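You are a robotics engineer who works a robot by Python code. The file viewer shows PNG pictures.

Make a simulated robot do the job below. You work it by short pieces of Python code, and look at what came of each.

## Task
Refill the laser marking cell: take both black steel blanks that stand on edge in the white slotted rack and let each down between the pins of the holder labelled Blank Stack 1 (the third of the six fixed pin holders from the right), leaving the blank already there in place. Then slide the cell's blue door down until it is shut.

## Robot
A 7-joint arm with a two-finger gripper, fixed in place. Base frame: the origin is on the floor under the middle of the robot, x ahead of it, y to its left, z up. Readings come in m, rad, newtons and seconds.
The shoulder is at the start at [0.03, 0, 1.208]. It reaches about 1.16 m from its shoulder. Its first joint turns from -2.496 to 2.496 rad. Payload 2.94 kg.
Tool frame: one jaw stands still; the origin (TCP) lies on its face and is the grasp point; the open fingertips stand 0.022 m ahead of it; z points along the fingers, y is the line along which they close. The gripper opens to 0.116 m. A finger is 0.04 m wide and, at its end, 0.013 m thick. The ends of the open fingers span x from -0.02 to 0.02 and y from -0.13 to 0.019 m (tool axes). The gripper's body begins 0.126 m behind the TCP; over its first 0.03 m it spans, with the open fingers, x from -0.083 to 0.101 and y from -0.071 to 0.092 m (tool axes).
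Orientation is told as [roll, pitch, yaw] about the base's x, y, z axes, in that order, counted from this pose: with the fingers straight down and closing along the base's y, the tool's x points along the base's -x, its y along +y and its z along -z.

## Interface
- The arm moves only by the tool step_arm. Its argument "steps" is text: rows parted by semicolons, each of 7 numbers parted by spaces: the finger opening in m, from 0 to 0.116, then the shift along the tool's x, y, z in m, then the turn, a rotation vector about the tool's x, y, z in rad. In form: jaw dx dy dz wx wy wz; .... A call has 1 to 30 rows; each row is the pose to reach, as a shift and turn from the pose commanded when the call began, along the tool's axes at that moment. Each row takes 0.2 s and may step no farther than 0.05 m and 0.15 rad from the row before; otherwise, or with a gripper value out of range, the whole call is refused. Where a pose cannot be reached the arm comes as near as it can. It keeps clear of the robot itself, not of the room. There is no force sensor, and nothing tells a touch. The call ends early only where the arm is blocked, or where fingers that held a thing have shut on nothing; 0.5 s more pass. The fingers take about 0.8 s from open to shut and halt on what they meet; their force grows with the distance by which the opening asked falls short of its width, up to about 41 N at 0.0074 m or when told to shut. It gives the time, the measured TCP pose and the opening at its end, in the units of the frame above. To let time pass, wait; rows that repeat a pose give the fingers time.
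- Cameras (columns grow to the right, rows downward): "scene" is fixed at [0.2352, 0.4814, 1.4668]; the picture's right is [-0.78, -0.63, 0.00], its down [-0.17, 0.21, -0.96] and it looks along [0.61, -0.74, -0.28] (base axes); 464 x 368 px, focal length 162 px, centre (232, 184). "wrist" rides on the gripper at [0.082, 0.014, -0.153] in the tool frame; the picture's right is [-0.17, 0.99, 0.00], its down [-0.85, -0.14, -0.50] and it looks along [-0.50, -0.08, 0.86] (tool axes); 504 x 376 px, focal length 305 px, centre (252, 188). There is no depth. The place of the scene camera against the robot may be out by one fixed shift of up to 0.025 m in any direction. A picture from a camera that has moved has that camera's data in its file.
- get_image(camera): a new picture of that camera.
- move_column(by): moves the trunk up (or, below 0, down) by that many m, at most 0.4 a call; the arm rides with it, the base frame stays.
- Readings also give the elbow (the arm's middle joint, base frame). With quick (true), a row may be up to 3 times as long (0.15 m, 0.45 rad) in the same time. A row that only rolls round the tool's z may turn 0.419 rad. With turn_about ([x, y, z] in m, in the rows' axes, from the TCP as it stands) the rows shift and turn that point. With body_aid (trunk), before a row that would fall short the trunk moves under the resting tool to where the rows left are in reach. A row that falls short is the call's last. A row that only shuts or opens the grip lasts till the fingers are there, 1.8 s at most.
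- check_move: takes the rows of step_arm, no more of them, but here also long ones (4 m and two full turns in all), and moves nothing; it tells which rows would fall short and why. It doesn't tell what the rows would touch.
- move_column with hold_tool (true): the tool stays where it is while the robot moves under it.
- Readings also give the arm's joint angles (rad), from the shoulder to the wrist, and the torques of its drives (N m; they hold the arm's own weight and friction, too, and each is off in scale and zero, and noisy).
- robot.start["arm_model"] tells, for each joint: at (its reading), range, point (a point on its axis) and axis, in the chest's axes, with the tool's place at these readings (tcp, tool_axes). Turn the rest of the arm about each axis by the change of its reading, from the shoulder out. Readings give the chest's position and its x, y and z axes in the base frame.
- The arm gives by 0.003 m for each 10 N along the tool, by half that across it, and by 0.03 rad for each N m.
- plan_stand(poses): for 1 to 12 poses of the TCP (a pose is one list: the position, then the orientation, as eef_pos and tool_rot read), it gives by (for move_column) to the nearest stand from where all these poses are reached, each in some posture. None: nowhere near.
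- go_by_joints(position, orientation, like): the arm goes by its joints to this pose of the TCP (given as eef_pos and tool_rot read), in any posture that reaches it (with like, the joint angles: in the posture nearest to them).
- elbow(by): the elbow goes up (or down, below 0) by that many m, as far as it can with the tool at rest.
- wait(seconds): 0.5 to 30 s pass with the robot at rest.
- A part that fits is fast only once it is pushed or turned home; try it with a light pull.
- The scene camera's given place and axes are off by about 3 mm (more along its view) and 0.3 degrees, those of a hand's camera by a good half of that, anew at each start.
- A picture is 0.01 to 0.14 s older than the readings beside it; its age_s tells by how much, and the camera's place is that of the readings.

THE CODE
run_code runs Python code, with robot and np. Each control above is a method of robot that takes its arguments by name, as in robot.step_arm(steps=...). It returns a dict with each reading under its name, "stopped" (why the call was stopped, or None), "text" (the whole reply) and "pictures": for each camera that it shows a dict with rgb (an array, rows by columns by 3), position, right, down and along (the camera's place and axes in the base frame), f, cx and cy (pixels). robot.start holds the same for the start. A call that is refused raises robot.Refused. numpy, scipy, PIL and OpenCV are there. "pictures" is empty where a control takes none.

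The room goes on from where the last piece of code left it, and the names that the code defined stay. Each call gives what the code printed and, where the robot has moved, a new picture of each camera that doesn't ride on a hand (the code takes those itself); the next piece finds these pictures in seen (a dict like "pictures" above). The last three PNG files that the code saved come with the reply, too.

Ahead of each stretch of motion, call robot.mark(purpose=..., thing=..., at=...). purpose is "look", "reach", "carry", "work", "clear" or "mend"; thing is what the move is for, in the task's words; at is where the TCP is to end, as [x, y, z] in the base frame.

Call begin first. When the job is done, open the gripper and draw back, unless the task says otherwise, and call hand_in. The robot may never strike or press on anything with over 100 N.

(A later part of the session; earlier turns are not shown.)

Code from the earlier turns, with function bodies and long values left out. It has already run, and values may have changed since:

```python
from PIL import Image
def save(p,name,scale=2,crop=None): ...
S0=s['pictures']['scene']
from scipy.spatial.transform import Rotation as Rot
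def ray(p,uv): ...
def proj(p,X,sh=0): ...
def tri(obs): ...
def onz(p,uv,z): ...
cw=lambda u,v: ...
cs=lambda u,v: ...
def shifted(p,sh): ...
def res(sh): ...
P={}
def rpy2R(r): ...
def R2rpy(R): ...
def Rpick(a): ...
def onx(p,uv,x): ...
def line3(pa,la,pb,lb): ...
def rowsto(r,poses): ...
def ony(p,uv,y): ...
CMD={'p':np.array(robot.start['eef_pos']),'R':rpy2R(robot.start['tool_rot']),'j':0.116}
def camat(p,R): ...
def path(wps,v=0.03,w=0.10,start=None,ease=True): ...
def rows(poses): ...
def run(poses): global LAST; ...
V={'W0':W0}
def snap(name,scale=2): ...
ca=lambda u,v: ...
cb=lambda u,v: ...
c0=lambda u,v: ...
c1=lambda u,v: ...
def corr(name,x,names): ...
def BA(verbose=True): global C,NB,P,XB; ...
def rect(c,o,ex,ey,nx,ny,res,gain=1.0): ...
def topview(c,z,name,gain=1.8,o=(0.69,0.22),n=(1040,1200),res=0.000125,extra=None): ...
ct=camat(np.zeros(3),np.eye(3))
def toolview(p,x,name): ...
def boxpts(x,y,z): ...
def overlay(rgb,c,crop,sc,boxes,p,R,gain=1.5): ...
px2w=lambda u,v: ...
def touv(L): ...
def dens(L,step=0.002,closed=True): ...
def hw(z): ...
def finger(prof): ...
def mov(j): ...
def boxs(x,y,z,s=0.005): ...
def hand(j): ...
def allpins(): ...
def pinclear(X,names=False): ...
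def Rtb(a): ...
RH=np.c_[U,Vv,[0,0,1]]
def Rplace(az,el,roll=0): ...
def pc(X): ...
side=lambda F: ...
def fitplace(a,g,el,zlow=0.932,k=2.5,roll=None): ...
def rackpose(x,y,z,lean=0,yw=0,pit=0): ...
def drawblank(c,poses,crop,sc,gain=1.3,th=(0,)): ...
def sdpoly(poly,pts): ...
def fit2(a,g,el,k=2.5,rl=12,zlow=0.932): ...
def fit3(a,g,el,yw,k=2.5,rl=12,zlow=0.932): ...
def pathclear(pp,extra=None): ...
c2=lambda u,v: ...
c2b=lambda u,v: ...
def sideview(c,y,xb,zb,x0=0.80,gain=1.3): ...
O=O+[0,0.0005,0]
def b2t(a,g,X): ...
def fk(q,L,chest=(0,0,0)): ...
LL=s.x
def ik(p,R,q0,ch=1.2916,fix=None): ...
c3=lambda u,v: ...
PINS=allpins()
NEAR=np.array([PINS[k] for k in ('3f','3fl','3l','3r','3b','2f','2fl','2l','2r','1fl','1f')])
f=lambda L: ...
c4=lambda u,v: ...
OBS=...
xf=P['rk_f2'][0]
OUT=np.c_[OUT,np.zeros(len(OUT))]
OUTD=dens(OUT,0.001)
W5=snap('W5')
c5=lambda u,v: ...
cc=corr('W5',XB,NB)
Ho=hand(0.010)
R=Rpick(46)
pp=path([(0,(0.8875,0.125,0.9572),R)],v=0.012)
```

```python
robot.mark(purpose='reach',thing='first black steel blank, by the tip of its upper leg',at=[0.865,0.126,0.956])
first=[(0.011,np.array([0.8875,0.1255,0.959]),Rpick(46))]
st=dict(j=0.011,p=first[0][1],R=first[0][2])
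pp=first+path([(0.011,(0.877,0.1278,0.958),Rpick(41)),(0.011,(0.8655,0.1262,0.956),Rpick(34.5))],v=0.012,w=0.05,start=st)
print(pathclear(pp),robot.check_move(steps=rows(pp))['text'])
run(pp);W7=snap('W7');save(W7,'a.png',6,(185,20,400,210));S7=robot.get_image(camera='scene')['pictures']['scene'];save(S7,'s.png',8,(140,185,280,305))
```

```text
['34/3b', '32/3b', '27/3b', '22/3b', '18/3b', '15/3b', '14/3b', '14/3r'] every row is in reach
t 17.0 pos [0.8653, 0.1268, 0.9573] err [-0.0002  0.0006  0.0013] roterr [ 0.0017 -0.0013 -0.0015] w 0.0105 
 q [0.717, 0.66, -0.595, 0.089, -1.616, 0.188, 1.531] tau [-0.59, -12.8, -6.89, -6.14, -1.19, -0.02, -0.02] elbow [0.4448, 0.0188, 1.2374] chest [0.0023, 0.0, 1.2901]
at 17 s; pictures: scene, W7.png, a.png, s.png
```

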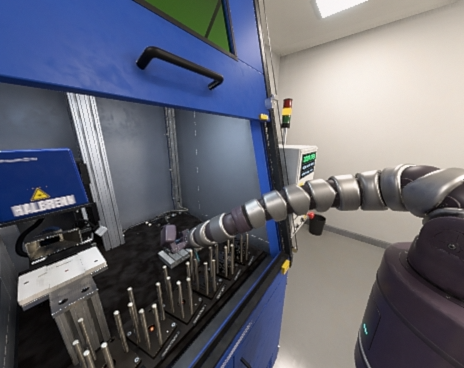

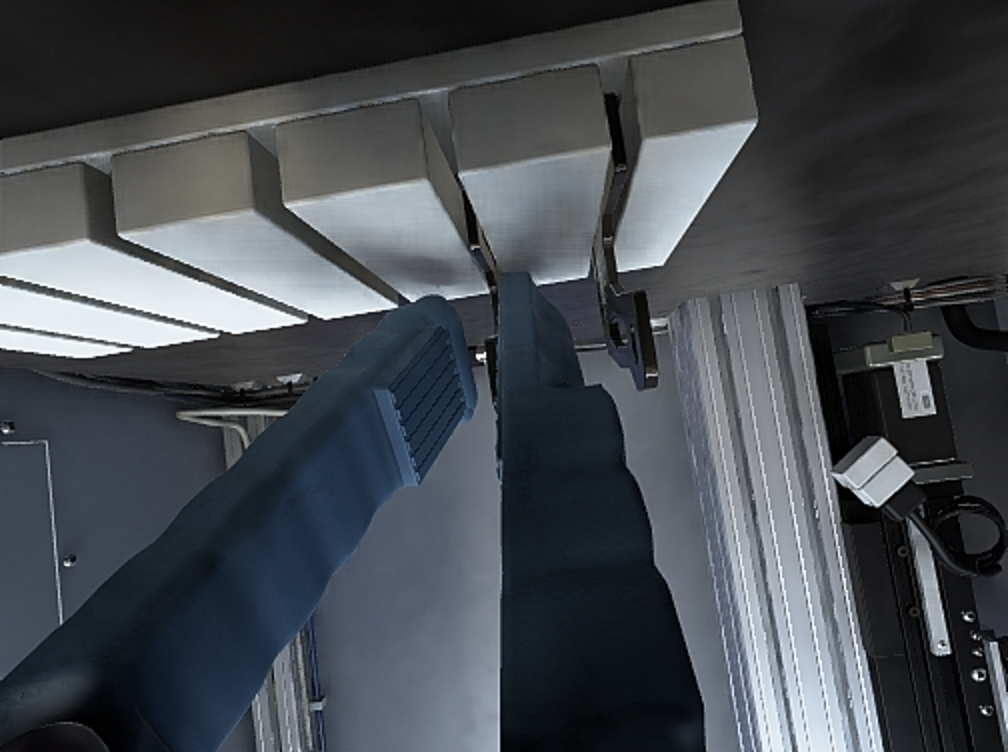

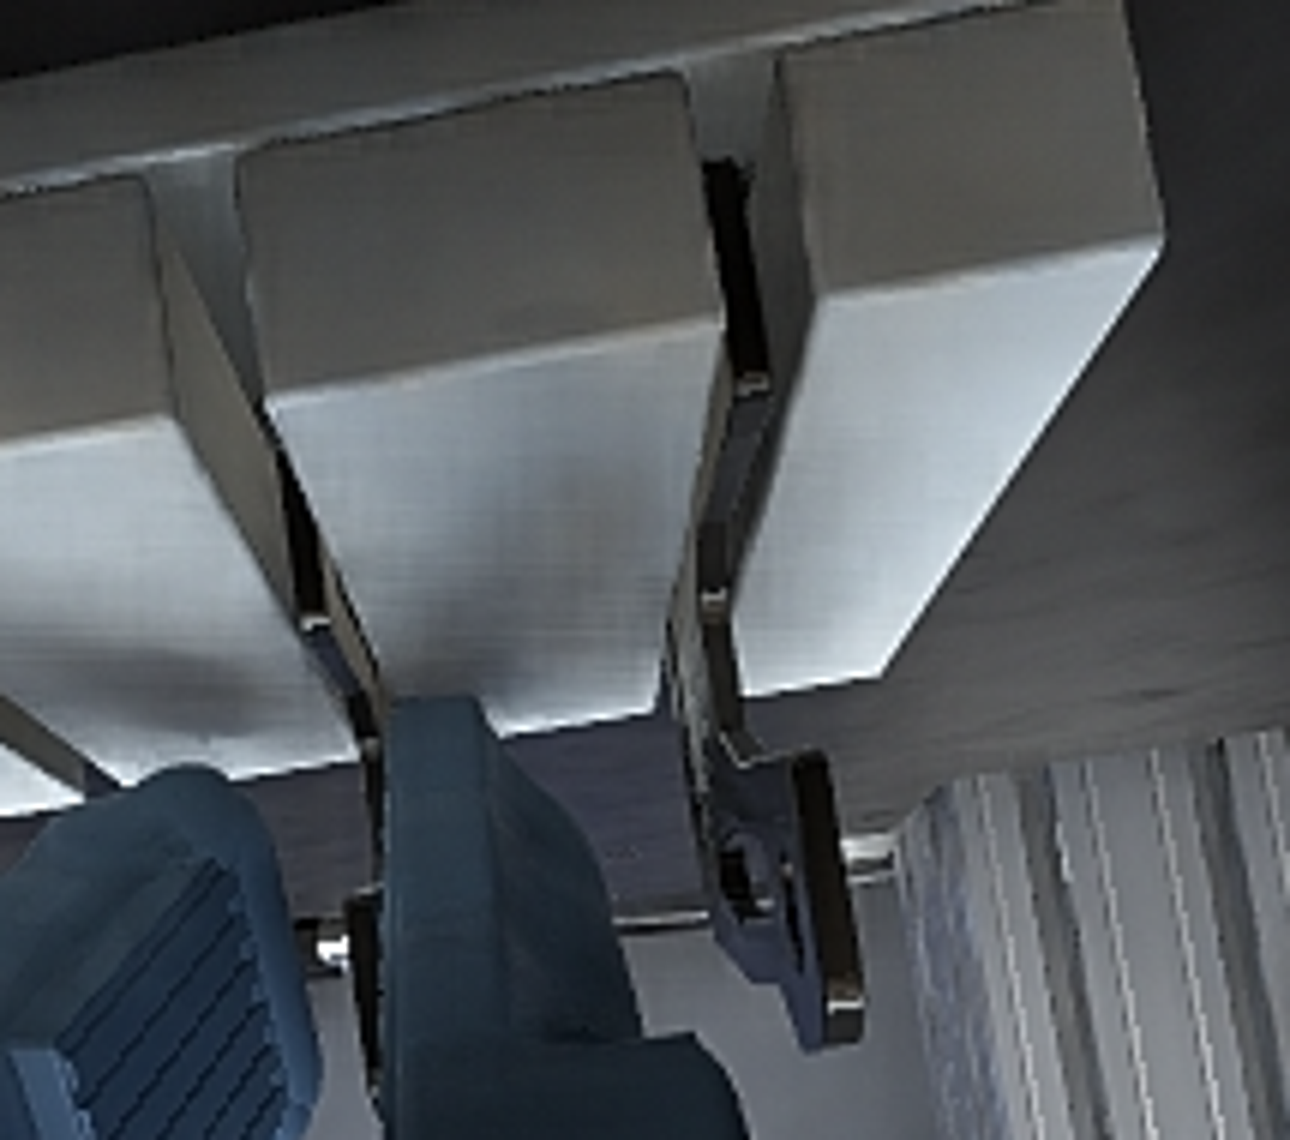

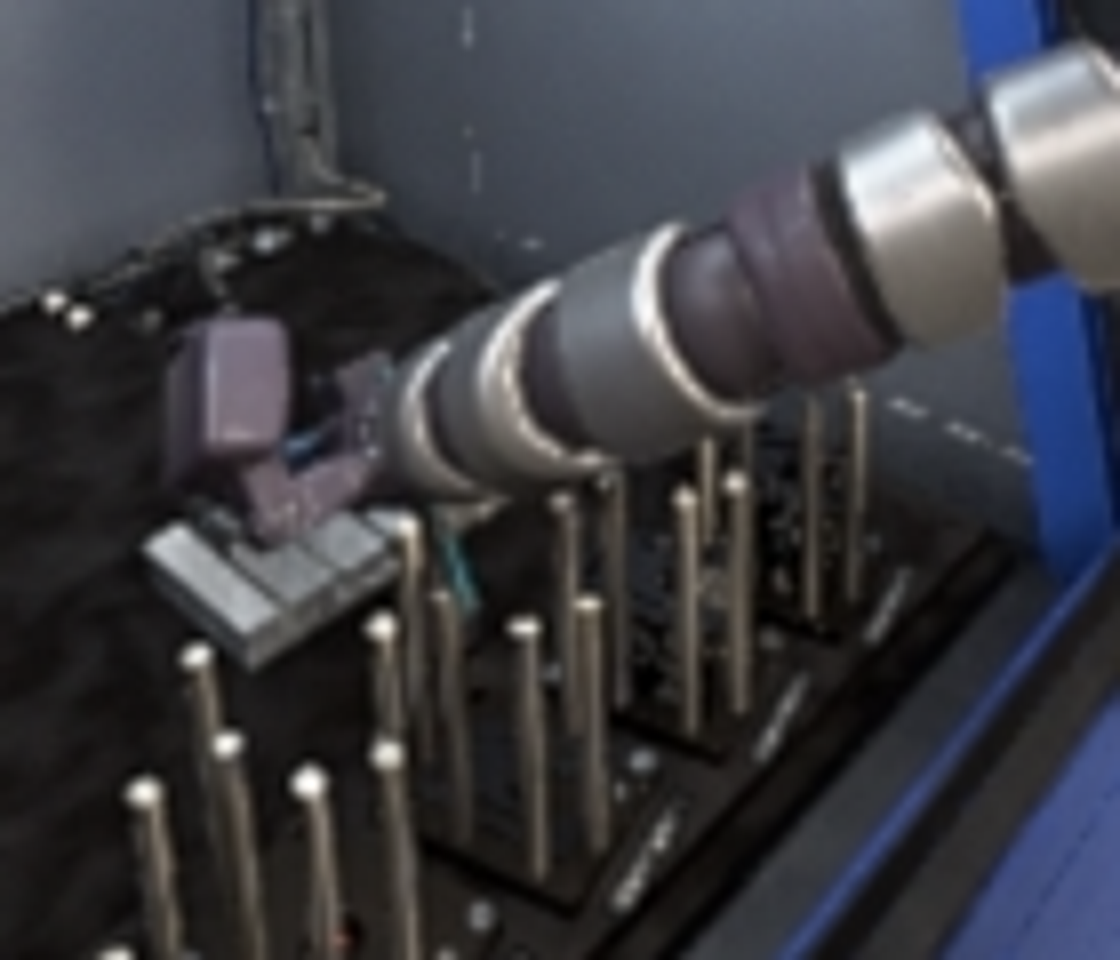

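```python
run([(0.0,CMD['p'],CMD['R'])]);W8=snap('W8')
c7=lambda u,v:np.array([185+u/6,20+v/6]);cc=corr('W7',XB,NB)
for k,uv in {'rk_fl':(1165,232),'rk_f1':(771,306),'rk_f2':(218,407),'rk_bl':(883,673),'b1':(808,752)}.items(): print(k,proj(cc,P[k])-c7(*uv),onz(cc,c7(*uv),P[k][2])-P[k])
cc=corr('W8',XB,NB)
Image.fromarray(drawblank(cc,[rackpose(0.9045,0.1598,0.9083),rackpose(0.9435,0.1245,0.9083)],(205,35,345,215),7,1.5,(0,0.0025))).save('b.png');save(W8,'a.png',9,(205,75,285,215))
```

```text
t 17.5 pos [0.8658, 0.1267, 0.9576] err [0.0003 0.0005 0.0016] roterr [ 0.0017 -0.0013 -0.0015] w 0.0034 
 q [0.716, 0.658, -0.593, 0.089, -1.611, 0.188, 1.529] tau [0.37, -13.97, -5.84, -6.08, -1.11, 0.0, 0.02] elbow [0.4465, 0.0186, 1.2418] chest [0.0023, 0.0001, 1.2901]
rk_fl [-0.2943  3.5493] [-0.0031 -0.0009  0.    ]
rk_f1 [-0.8729  2.6897] [-0.0023  0.0001  0.    ]
rk_f2 [0.9425 2.0887] [-0.0021  0.      0.    ]
rk_bl [0.4357 0.4125] [-0.0017 -0.0006  0.    ]
b1 [-0.1218  1.0857] [-0.0026 -0.0003  0.    ]
at 18 s; pictures: scene, W8.png, b.png, a.png
```

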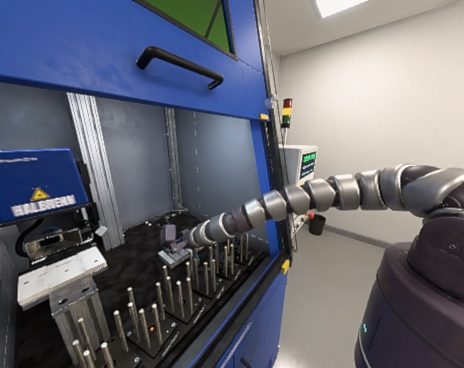

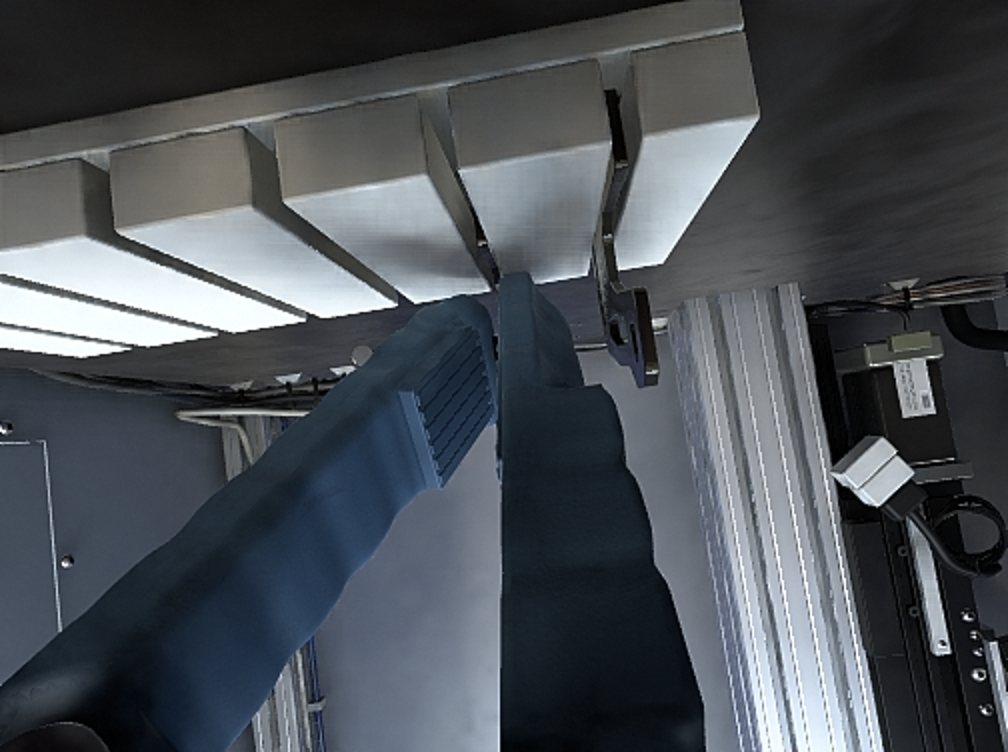

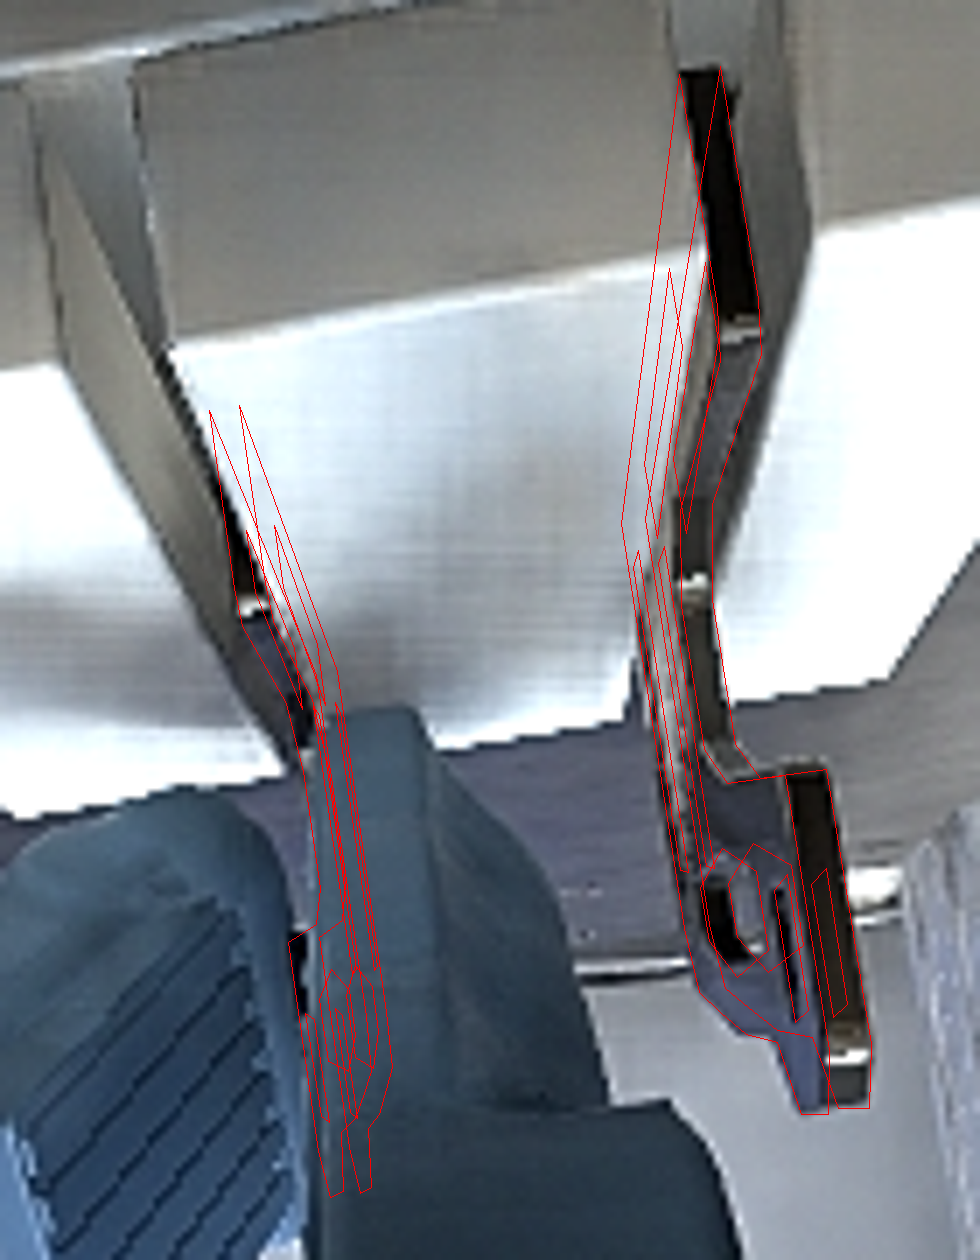

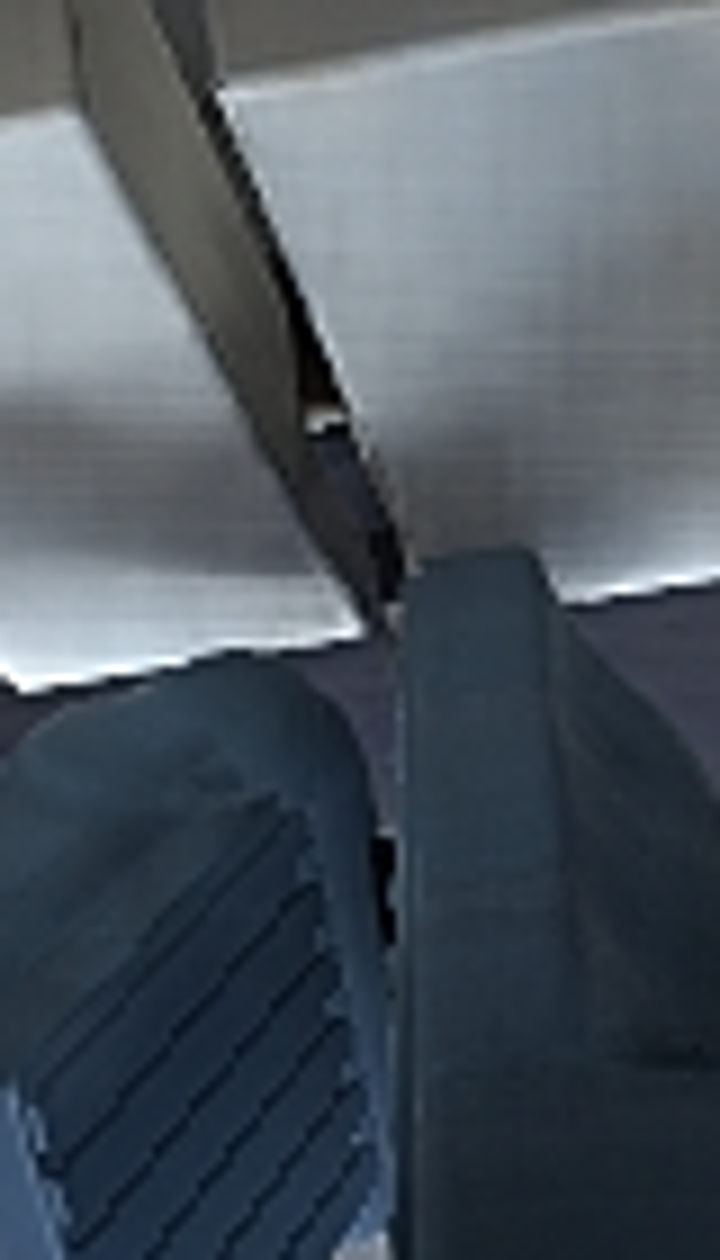

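```python
OBS+=[(k,'W7',c7(*uv)) for k,uv in {'rk_fl':(1165,232),'rk_f1':(771,306),'rk_f2':(218,407),'rk_bl':(883,673),'b1':(808,752)}.items()]
BA(False);print(dict(zip(NB,XB[12:12+6*len(NB)].reshape(-1,6))))
for k in ('rk_f2','rk_b2','b1','3b','3r','3f','s3'):print(k,P[k])
def refresh():
    global PINS,NEAR,O
    PINS=allpins();NEAR=np.array([PINS[k] for k in ('3f','3fl','3l','3r','3b','2f','2fl','2l','2r','1fl','1f')])
    O=NEAR[:5].mean(0)-RH@np.array([-0.05032,-0.01684,0]);O[2]=0.93
refresh()
GA=34.4;GG=(-0.0777,-0.0495)
for el in (20,24):
  for yw in (-4,-5,-6):
    f=fit3(GA,GG,el,yw);print(el,yw,'az %.1f roll %.1f'%f[2:4],'%.1f %s'%f[4],f[5].round(1),'zmin %.3f'%f[6],f[0])
from scipy.spatial.transform import Slerp
def mix(A,B,t): return Slerp([0,1],Rot.from_matrix([A,B]))(t).as_matrix()
RP=Rplace(43,22,-3)
BT=b2t(GA,GG,OUTD)
wps=[(0,(0.863,0.126,0.995),Rpick(36)),(0,(0.83,0.126,1.06),Rpick(46)),(0,(0.76,0.126,1.125),mix(Rpick(54),RP,0.12)),(0,(0.66,0.127,1.155),mix(Rpick(54),RP,0.6)),(0,(0.584,0.128,1.125),RP)]
pp=path(wps,v=0.03,w=0.11);print(len(pp),pathclear(pp,BT));print(robot.check_move(steps=rows(pp[:30]))['text'])
q=np.array(LAST['joint angles'])
for j,p,R in pp:
    q,e=ik(p,R,q);print(p,q.round(2),round(e,2))
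```

```text
rms 0.44944208832625154 mount [ 0.0007 -0.0003 -0.0007 -0.0025 -0.0046  0.0017] scene [-0.0128 -0.0091 -0.0033 -0.0032  0.0026  0.003 ]
  big b2 W4 [-1.9125  0.0466]
{'W0': array([ 0.0005, -0.0001,  0.    ,  0.    , -0.0011, -0.0001]), 'W1': array([-0.0003,  0.0003,  0.0001,  0.0008, -0.0008,  0.0003]), 'W2': array([-0.0005, -0.0001,  0.0001, -0.0005, -0.    , -0.0009]), 'W3': array([ 0.0006,  0.0001, -0.0001,  0.0003,  0.0001, -0.0004]), 'W4': array([-0.0008, -0.0003, -0.0004, -0.0001,  0.0008,  0.0007]), 'W7': array([0.0004, 0.    , 0.0003, 0.0002, 0.    , 0.0001])}
rk_f2 [0.806  0.1248 0.9249]
rk_b2 [0.9169 0.1251 0.9249]
b1 [0.8217 0.161  0.9507]
3b [0.66   0.1768 1.0619]
3r [0.6164 0.1197 1.0619]
3f [0.5626 0.1563 1.062 ]
s3 [0.5762 0.1091 0.9287]
20 -4 az 44.7 roll -1.1 3.6 2fl [1.4 1.4 5.8 1.7 6.3] zmin 0.940 [0.5834 0.1281 0.9648]
20 -5 az 43.2 roll -3.8 4.4 2fl [1.5 1.5 6.7 1.5 5.8] zmin 0.939 [0.5828 0.1284 0.9647]
20 -6 az 41.7 roll -7.0 4.6 2fl [1.6 1.6 7.5 1.6 5.3] zmin 0.937 [0.5821 0.1289 0.9645]
24 -4 az 44.6 roll -1.3 4.1 2fl [1.5 1.5 6.5 1.8 7.8] zmin 0.947 [0.5836 0.1287 0.9708]
24 -5 az 43.1 roll -4.0 4.8 2fl [1.6 1.6 7.4 1.6 7.2] zmin 0.946 [0.5831 0.129  0.9706]
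24 -6 az 41.4 roll -7.2 4.9 2fl [1.7 1.7 8.2 1.7 6.6] zmin 0.945 [0.5825 0.1295 0.9705]
20 ['14/3b', '14/3b', '13/3b', '18/3b', '45/3b', '74/3r', '101/3r', '90/3b', '75/3b', '64/3b', '57/3b', '55/3b', '54/3b', '52/3b', '48/3b', '44/3b', '38/3b', '33/3b', '30/3b', '29/3b']
every row is in reach
[0.8653 0.1261 0.9661] [ 0.71  0.65 -0.6   0.09 -1.58  0.19  1.53] 0.0
[0.8638 0.126  0.9873] [ 0.7   0.6  -0.61  0.11 -1.45  0.18  1.54] 0.0
[0.858 0.126 1.014] [ 0.63  0.52 -0.59  0.15 -1.23  0.15  1.57] 0.0
[0.8441 0.126  1.0396] [ 0.39  0.42 -0.48  0.23 -1.03  0.08  1.58] 0.0
[0.8279 0.126  1.0628] [ 0.11  0.38 -0.29  0.3  -0.99  0.04  1.46] 0.0
[0.8088 0.126  1.0857] [-0.15  0.35 -0.06  0.33 -0.96  0.04  1.21] 0.0
[0.7866 0.126  1.1069] [-0.32  0.32  0.13  0.35 -0.88  0.06  0.93] 0.0
[0.765  0.126  1.1224] [-0.36  0.29  0.19  0.37 -0.86  0.06  0.86] 0.0
[0.7464 0.126  1.1311] [-0.3   0.27  0.17  0.4  -0.85  0.04  0.91] 0.0
[0.7287 0.1261 1.1386] [-0.27  0.25  0.18  0.42 -0.84  0.01  0.92] 0.0
[0.7117 0.1263 1.145 ] [-0.24  0.24  0.21  0.45 -0.84 -0.01  0.92] 0.0
[0.6951 0.1265 1.1501] [-0.21  0.22  0.26  0.47 -0.86 -0.04  0.91] 0.0
[0.6789 0.1268 1.1535] [-0.17  0.21  0.32  0.49 -0.9  -0.06  0.89] 0.0
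[0.6628 0.127  1.155 ] [-0.12  0.21  0.38  0.51 -0.95 -0.07  0.88] 0.0
[0.6468 0.1272 1.154 ] [-0.07  0.21  0.43  0.53 -1.   -0.09  0.87] 0.0
[0.631  0.1274 1.1504] [-0.01  0.22  0.48  0.56 -1.07 -0.11  0.86] 0.0
[0.6156 0.1276 1.1444] [ 0.06  0.24  0.52  0.57 -1.17 -0.12  0.86] 0.0
[0.6004 0.1278 1.1362] [ 0.13  0.27  0.55  0.59 -1.28 -0.14  0.89] 0.0
[0.5892 0.1279 1.1288] [ 0.18  0.29  0.55  0.6  -1.37 -0.17  0.94] 0.0
[0.584 0.128 1.125] [ 0.2   0.3   0.55  0.61 -1.4  -0.18  0.96] 0.0
at 18 s; pictures: scene
```

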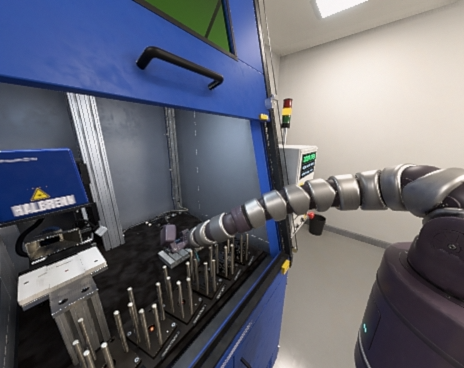

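```python
T=lambda a,b:tri([(C['W0'],np.array(a)/2),(C['S'],np.array(b)/3)])
print('estop',T((87,247),(934,645)));print('main',T((177,305),(909,580)));print('yellow',T((437,169),(856,800)));print('blue',T((407,224),(840,755)))
print('blue W1',tri([(C['W0'],np.array((407,222))/2),(C['W1'],np.array((74,45))/2),(C['S'],np.array((840,755))/3)]))
print('panel edge',line3(C['W0'],[(322/2,232/2),(140/2,478/2)],C['S'],[(905/3,450/3),(878/3,700/3)]))
print(fk(q,LL,np.array([0.002,0,1.2916]))[2])
q2,e=ik(np.array([0.584,0.128,0.968]),RP,q);print(q2,fk(q2,LL,np.array([0.002,0,1.2916]))[2])
print('sill blue',line3(C['W0'],[(407/2,220/2),(1008/2,120/2)],C['S'],[(835/3,762/3),(700/3,925/3),(560/3,1085/3)]))
save(S0,'s.png',8,(170,235,310,368))
```

```text
estop (array([ 0.416 , -0.5393,  1.0079]), [array([0.53, 0.81]), array([0.29, 0.1 ])])
main (array([ 0.4322, -0.3557,  1.1939]), [array([0.96, 1.74]), array([0.57, 0.2 ])])
yellow (array([ 0.4244, -0.1799,  0.8739]), [array([0.22, 0.52]), array([0.25, 0.14])])
blue (array([ 0.4741, -0.2251,  0.9054]), [array([0.14, 0.27]), array([0.11, 0.07])])
blue W1 (array([ 0.4718, -0.2239,  0.9068]), [array([0.32, 0.41]), array([0.78, 1.15]), array([0.46, 0.16])])
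panel edge [[ 0.446  -0.2847  1.4129]
 [ 0.4456 -0.3004  0.9867]]
[[ 0.0309  0.0004  1.2948]
 [ 0.05   -0.0035  1.3573]
 [ 0.0882 -0.0112  1.4139]
 [ 0.1416 -0.0221  1.4568]
 [ 0.1787 -0.0654  1.4921]
 [ 0.1908 -0.1318  1.5118]
 [ 0.2229 -0.1878  1.4974]
 [ 0.2653 -0.218   1.4544]
 [ 0.3028 -0.2104  1.3972]
 [ 0.3212 -0.1674  1.3475]
 [ 0.3397 -0.1243  1.2976]
 [ 0.3634 -0.0876  1.262 ]
 [ 0.4054 -0.0386  1.2237]
 [ 0.4461 -0.0006  1.2012]]
[ 0.0326  0.4546  0.4246  0.5148 -1.4181 -0.3499  1.1209] [[ 0.0309  0.0004  1.2948]
 [ 0.0596 -0.0005  1.3536]
 [ 0.1139 -0.0023  1.3958]
 [ 0.1817 -0.0045  1.4101]
 [ 0.2405 -0.0341  1.4226]
 [ 0.2843 -0.0884  1.4322]
 [ 0.3267 -0.133   1.4081]
 [ 0.3602 -0.1602  1.3562]
 [ 0.3755 -0.1621  1.2891]
 [ 0.3679 -0.1377  1.2258]
 [ 0.3604 -0.1134  1.1623]
 [ 0.3709 -0.0844  1.1151]
 [ 0.4054 -0.0386  1.0667]
 [ 0.4461 -0.0006  1.0442]]
sill blue [[ 0.4622 -0.1716  0.9316]
 [ 0.4591  0.1739  0.9491]
 [ 0.4523  0.3499  0.9783]]
at 18 s; pictures: s.png
```

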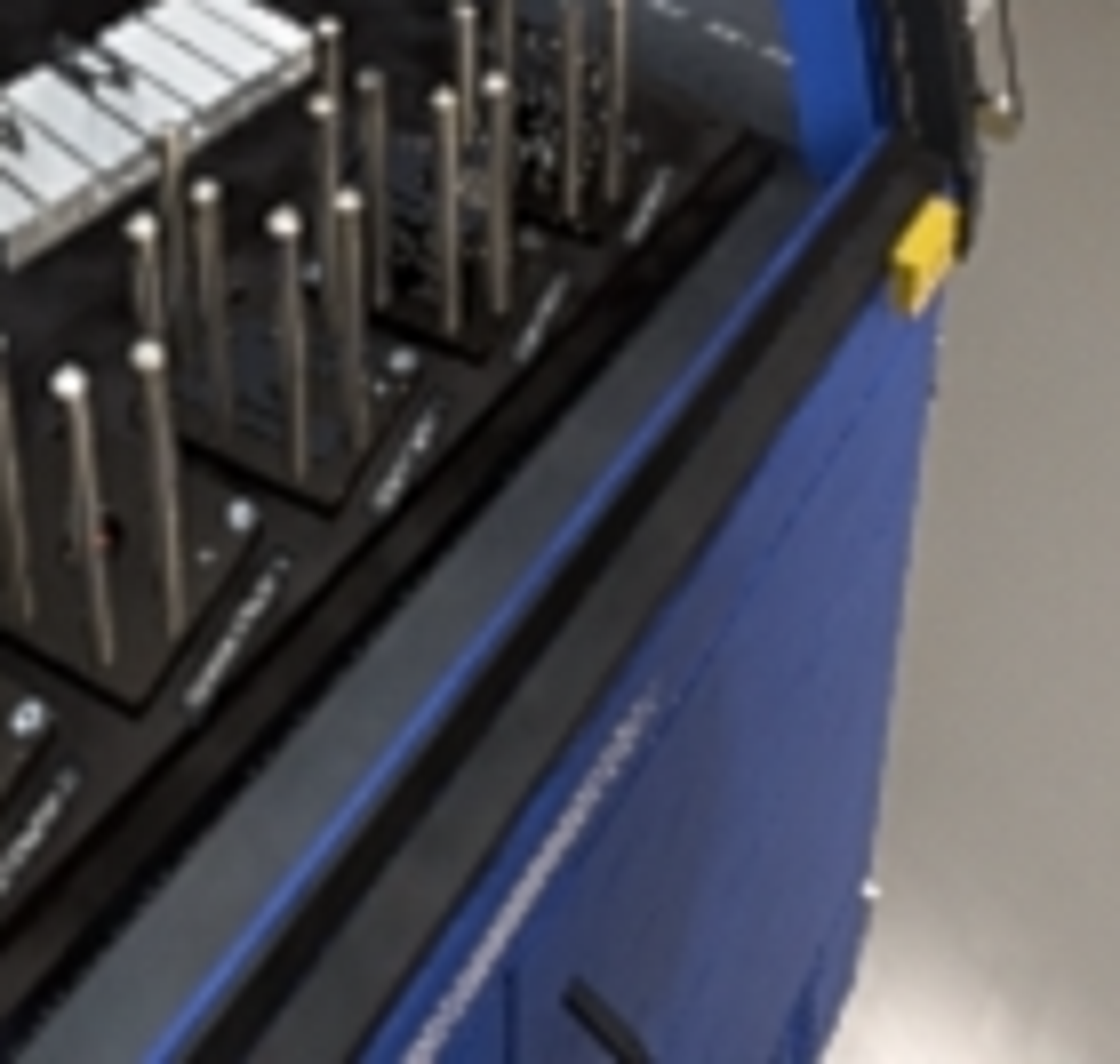

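```python
robot.mark(purpose='carry',thing='first black steel blank to Blank Stack 1',at=[0.583,0.129,0.968])
wps[-1]=(0,(0.583,0.129,1.118),RP)
pp=path(wps,v=0.03,w=0.11);print(pathclear(pp,BT)[-4:])
run(pp);W9=snap('W9');S9=robot.get_image(camera='scene')['pictures']['scene'];save(S9,'s.png',6,(140,150,340,330))
```

```text
['35/3b', '28/3b', '24/3b', '23/3b']
t 22.9 pos [0.5814, 0.129, 1.1199] err [-0.0016  0.      0.0019] roterr [-0.004   0.0049  0.0014] w 0.0034 
 q [0.204, 0.305, 0.504, 0.609, -1.349, -0.208, 0.949] tau [-0.35, -16.62, 0.16, 2.94, -0.86, -1.73, -0.02] elbow [0.3132, -0.2023, 1.401] chest [0.0019, -0.0002, 1.2929]
at 23 s; pictures: scene, W9.png, s.png
```

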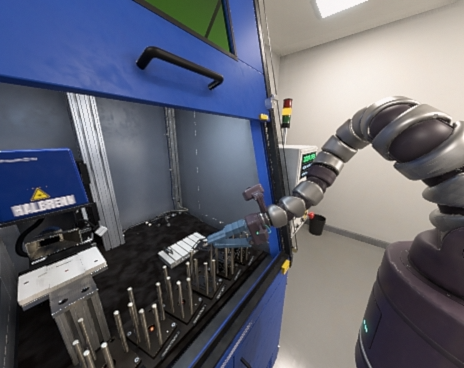

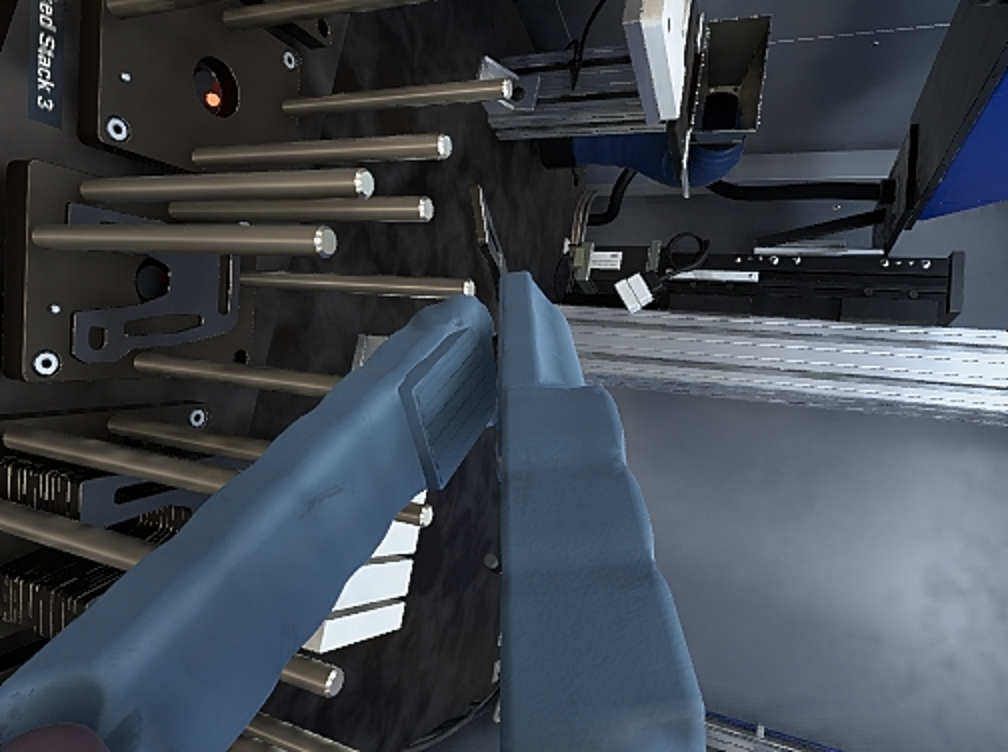

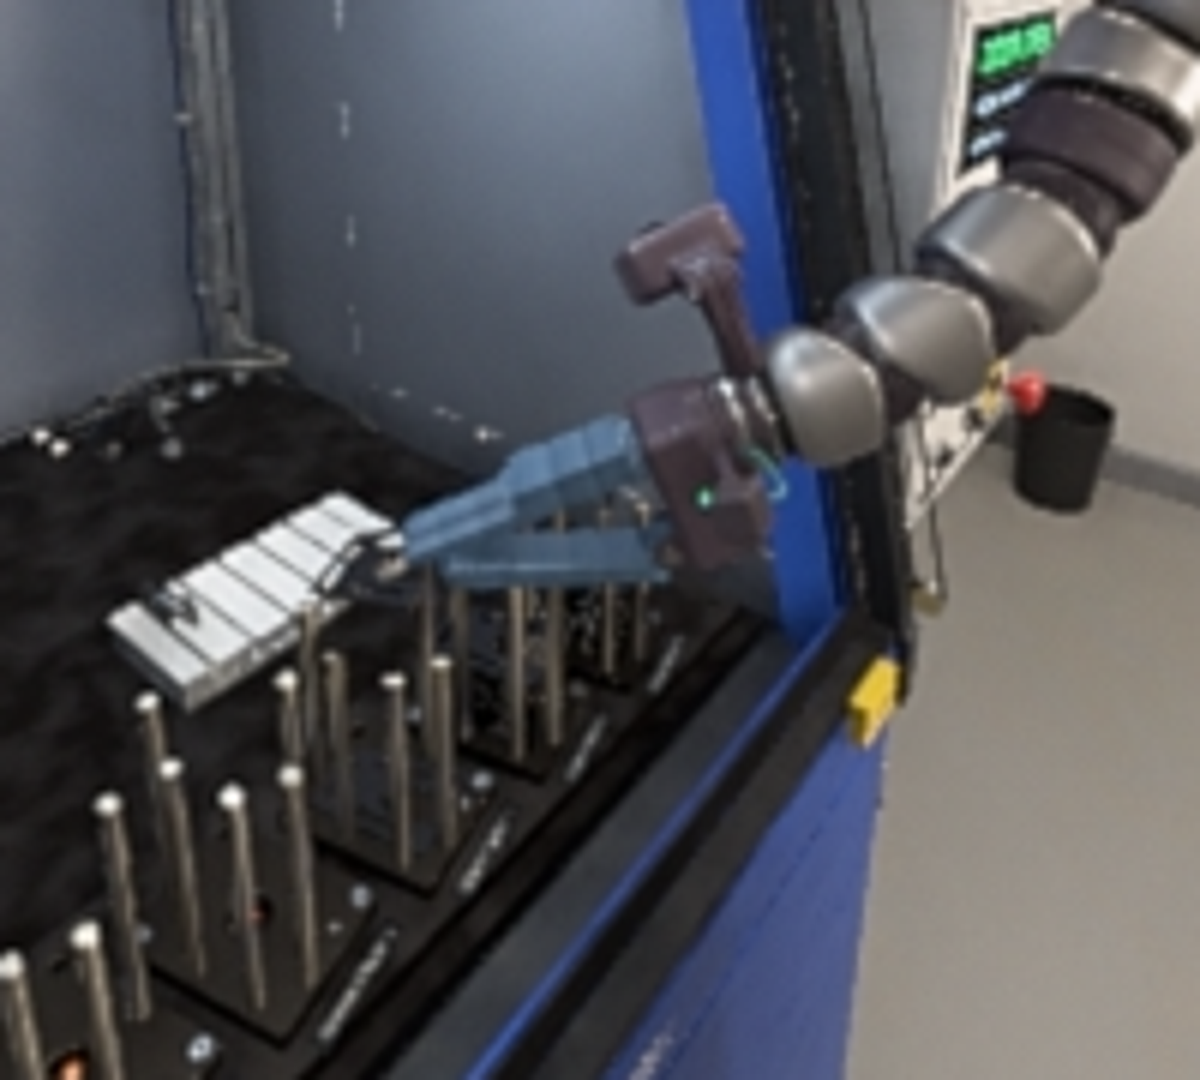

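```python
save(W9,'a.png',10,(145,30,275,160));save(W9,'b.png',7,(0,20,170,220))
```

```text
at 23 s; pictures: a.png, b.png
```

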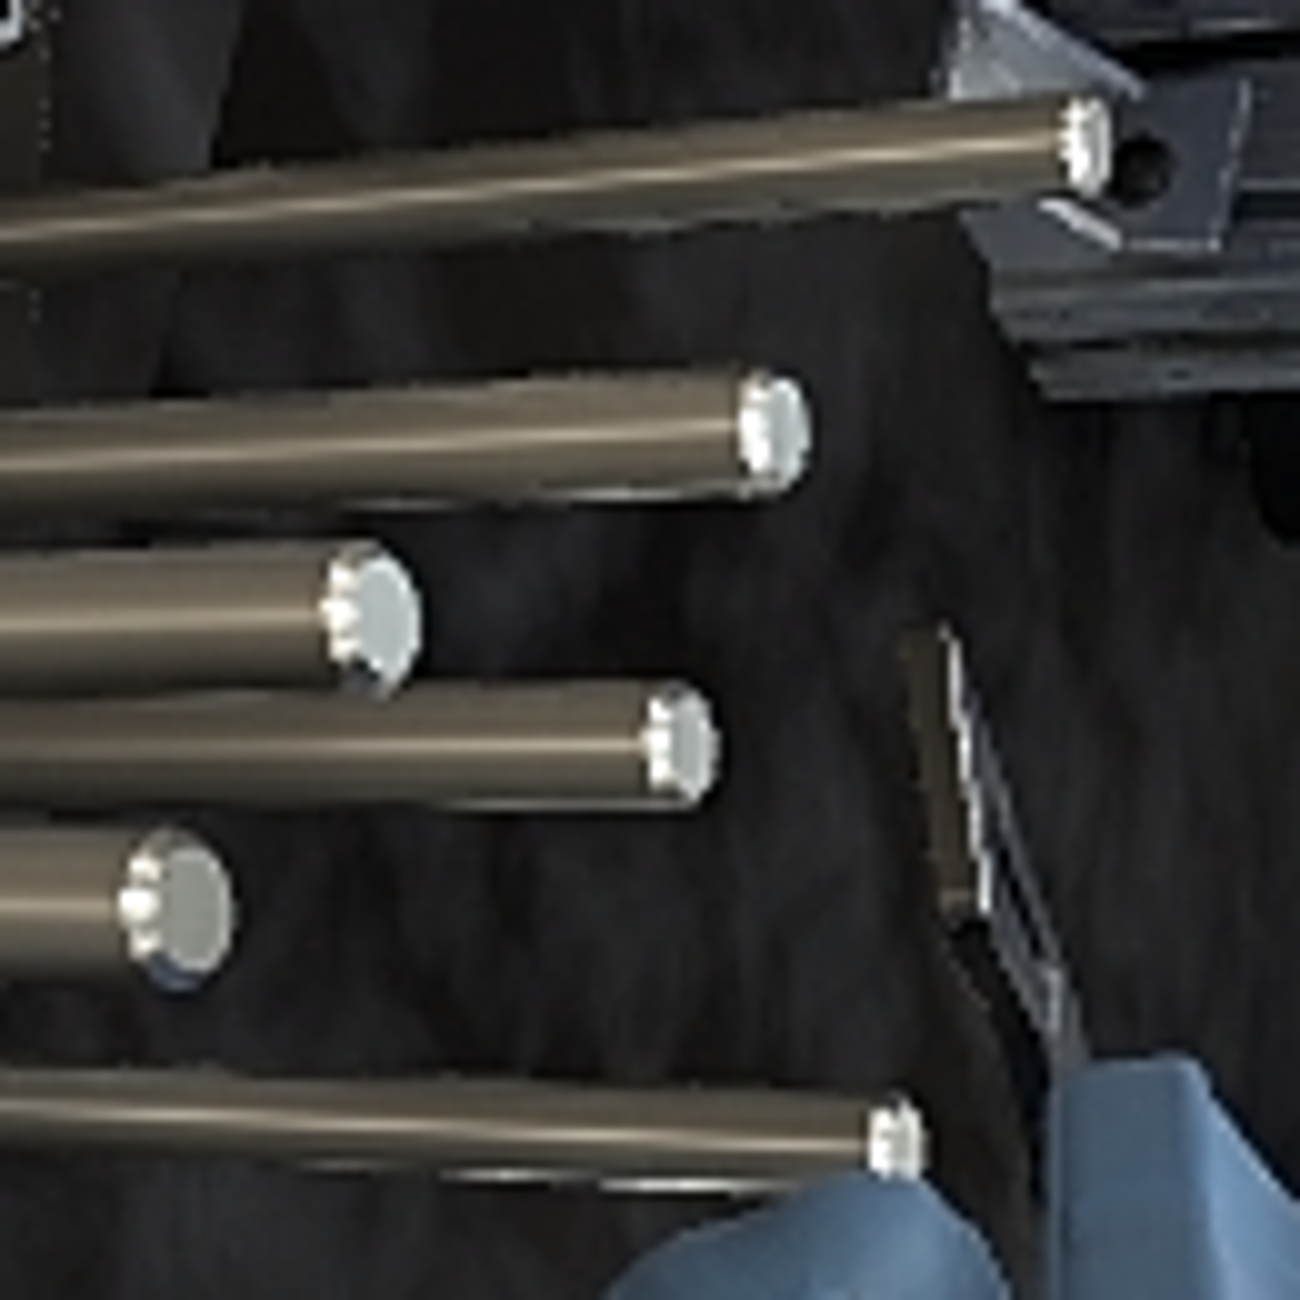

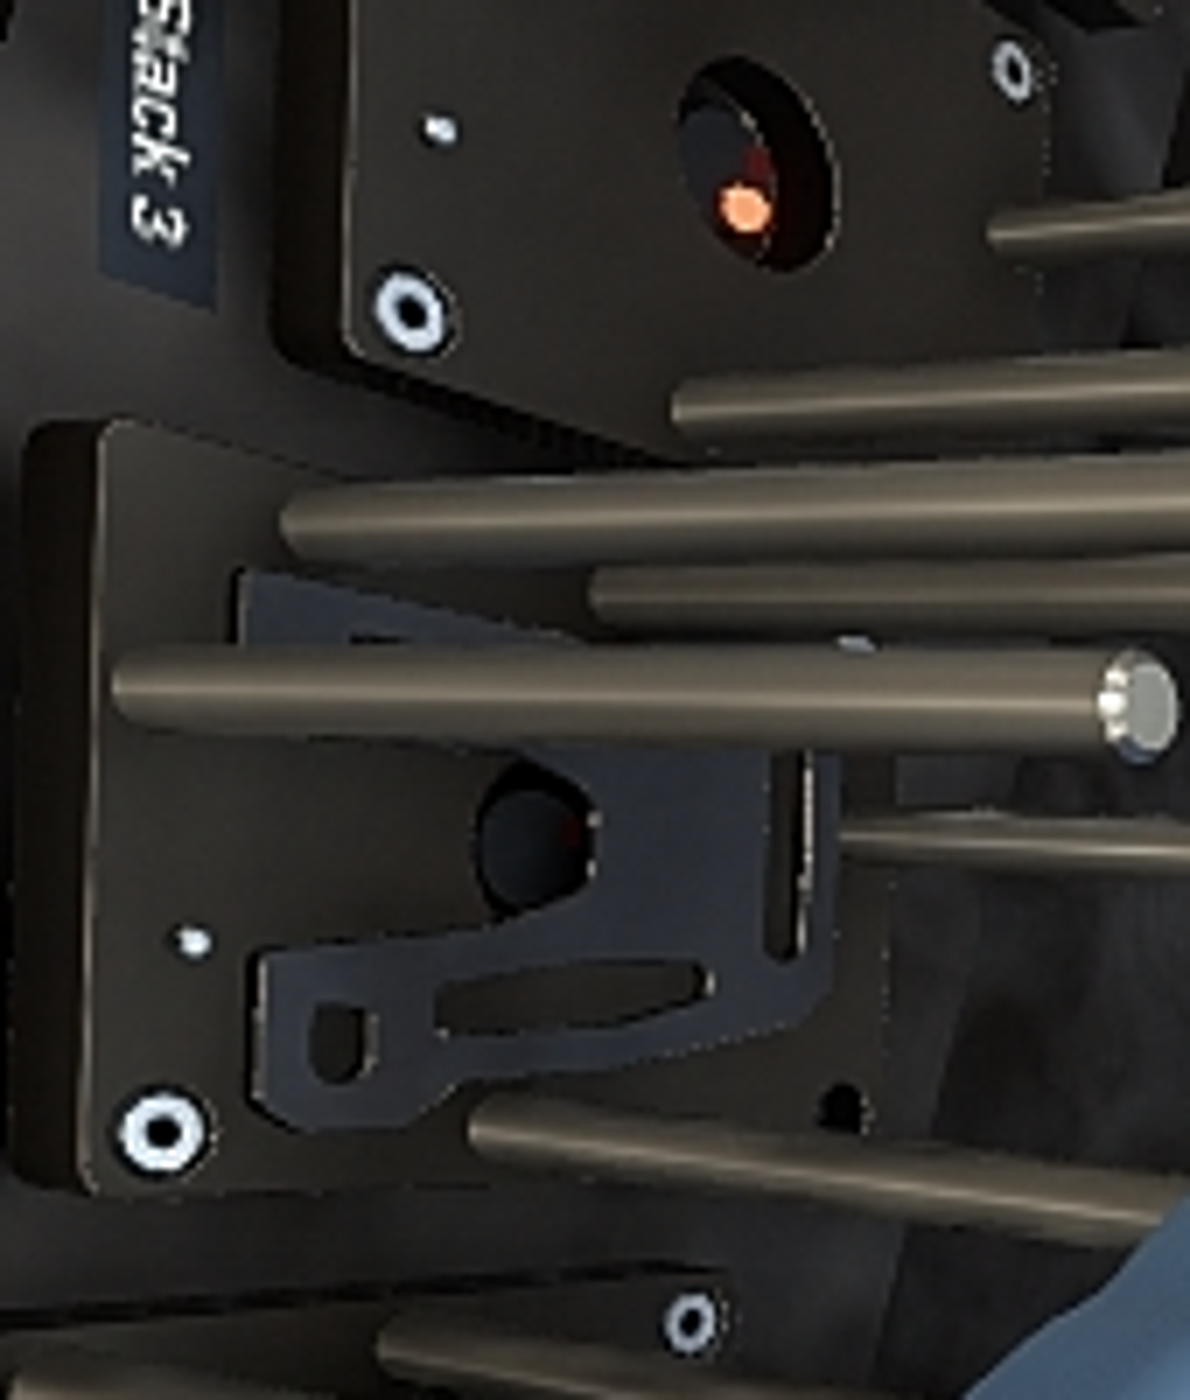

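```python
c9=lambda u,v:np.array([145+u/10,30+v/10]);c9b=lambda u,v:np.array([u/7,20+v/7])
OBS+=[(k,'W9',c9(*uv)) for k,uv in {'3f':(193,909),'3fl':(385,619),'3l':(692,744),'4r':(785,431),'4b':(1095,146),'3b':(906,1145)}.items()]
OBS+=[(k,'W9',c9b(*uv)) for k,uv in {'s3':(162,1132),'s4':(412,312),'d3':(194,941),'d4':(440,128)}.items()]+[('2b','W9',np.array([428/2,516/2]))]
BA();refresh()
def setct():
    global ct
    ct=camat(np.zeros(3),np.eye(3));ct['position']=ct['position']+XB[:3]
    for k in ('right','down','along'): ct[k]=Rot.from_rotvec(XB[3:6]).apply(ct[k])
setct()
def truepose(name):
    e=XB[12+6*NB.index(name):][:6];return V[name]['tcp']+e[:3]+np.cross(e[3:],V[name]['tcp']-V[name]['position']),Rot.from_rotvec(e[3:]).as_matrix()@V[name]['R']
p9,R9=truepose('W9');print(p9,p9-CMD['p'],Rot.from_matrix(R9@CMD['R'].T).as_rotvec())
def blankpose(p,R): Rb=R@Rtb(GA).T;return p-Rb@[GG[0],GG[1],0.0],Rb
print('pin dia',164/10/304.8*((P['3f']-C['W9']['position'])@C['W9']['along']))
Image.fromarray(drawblank(C['W9'],[blankpose(p9,R9)],(205,80,285,190),10,1.8,(0,-0.0025))).save('a.png')
topview(C['W9'],P['s3'][2]+0.002,'b.png',extra=[O+OUT@RH.T])
cs9=dict(C['S']);cs9['rgb']=S9['rgb'];Image.fromarray(drawblank(cs9,[blankpose(p9,R9)],(180,215,260,285),12,1.5)).save('s.png')
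```

```text
rms 0.46969511432214195 mount [ 0.0006 -0.0017 -0.0015 -0.0023 -0.0035  0.0011] scene [-0.0128 -0.0125 -0.0019 -0.0014  0.0039  0.0039]
{'W0': array([ 0.0006, -0.    ,  0.    ,  0.    , -0.0012, -0.0004]), 'W1': array([-0.0004,  0.0003,  0.0003,  0.0003, -0.0007,  0.0003]), 'W2': array([-0.0005, -0.    ,  0.0001, -0.0005, -0.0001, -0.001 ]), 'W3': array([ 0.0006,  0.0001, -0.0002,  0.0003,  0.0002, -0.0004]), 'W4': array([-0.0009, -0.0003, -0.0004, -0.0001,  0.0008,  0.0007]), 'W7': array([ 0.0004, -0.    ,  0.0003,  0.0002, -0.    ,  0.    ]), 'W9': array([ 0.0002,  0.    , -0.0002,  0.0002, -0.0006,  0.0004])}
2b [0.6594 0.0733 1.0631] [0.0015 0.0008 0.0011]
2f [0.562  0.0531 1.0631] [0.0014 0.0008 0.0011]
2fl [0.5732 0.0784 1.0632] [0.0014 0.0008 0.0011]
2l [0.6116 0.0885 1.0631] [0.0014 0.0008 0.0011]
3b [0.6588 0.1749 1.0632] [0.0016 0.0007 0.0011]
3f [0.5618 0.1545 1.0632] [0.0014 0.0007 0.0011]
3fl [0.5732 0.1795 1.0632] [0.0014 0.0008 0.0011]
3l [0.6114 0.19   1.0632] [0.0015 0.0008 0.0011]
3r [0.6154 0.1179 1.0631] [0.0015 0.0008 0.0011]
4b [0.6593 0.276  1.0631] [0.0017 0.0009 0.0011]
4f [0.5619 0.256  1.0632] [0.0016 0.0009 0.0011]
4fl [0.5731 0.281  1.0632] [0.0016 0.001  0.0011]
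4l [0.6109 0.2909 1.0631] [0.0017 0.001  0.0011]
4r [0.615  0.2187 1.0632] [0.0015 0.0008 0.0011]
b1 [0.821  0.1596 0.9511] [0.0015 0.0009 0.0009]
b2 [0.8229 0.0876 0.9501] [0.0018 0.0009 0.0011]
d3 [0.5723 0.1291 0.93  ] [0.0018 0.0009 0.0024]
d4 [0.5722 0.2313 0.9297] [0.002  0.0017 0.0028]
rk_b2 [0.916  0.1236 0.9253] [0.0019 0.0009 0.001 ]
rk_b4 [0.9163 0.0513 0.9253] [0.0019 0.001  0.001 ]
rk_bl [0.9162 0.1848 0.9253] [0.002  0.0011 0.001 ]
rk_br [ 0.9161 -0.046   0.9253] [0.0019 0.0014 0.001 ]
rk_f1 [0.8053 0.1592 0.9252] [0.0014 0.0009 0.0009]
rk_f2 [0.8053 0.1233 0.9253] [0.0014 0.0009 0.0009]
rk_f3 [0.8054 0.0874 0.9252] [0.0014 0.0009 0.001 ]
rk_f4 [0.8057 0.0513 0.9252] [0.0015 0.001  0.001 ]
rk_f5 [0.8059 0.0156 0.9252] [0.0016 0.0011 0.001 ]
rk_fl [0.8055 0.1842 0.9251] [0.0015 0.001  0.001 ]
s3 [0.5754 0.1076 0.9292] [0.0016 0.0009 0.0016]
s3b [0.6517 0.1993 0.9293] [0.0018 0.001  0.0016]
s4 [0.5755 0.209  0.9293] [0.0016 0.001  0.0016]
  big b2 W4 [-1.9352  0.0522]
[0.5816 0.1291 1.1198] [-0.0014  0.0001  0.0018] [-0.0039  0.0043  0.0018]
pin dia 0.009846356724208881
at 23 s; pictures: a.png, b.png, s.png
```

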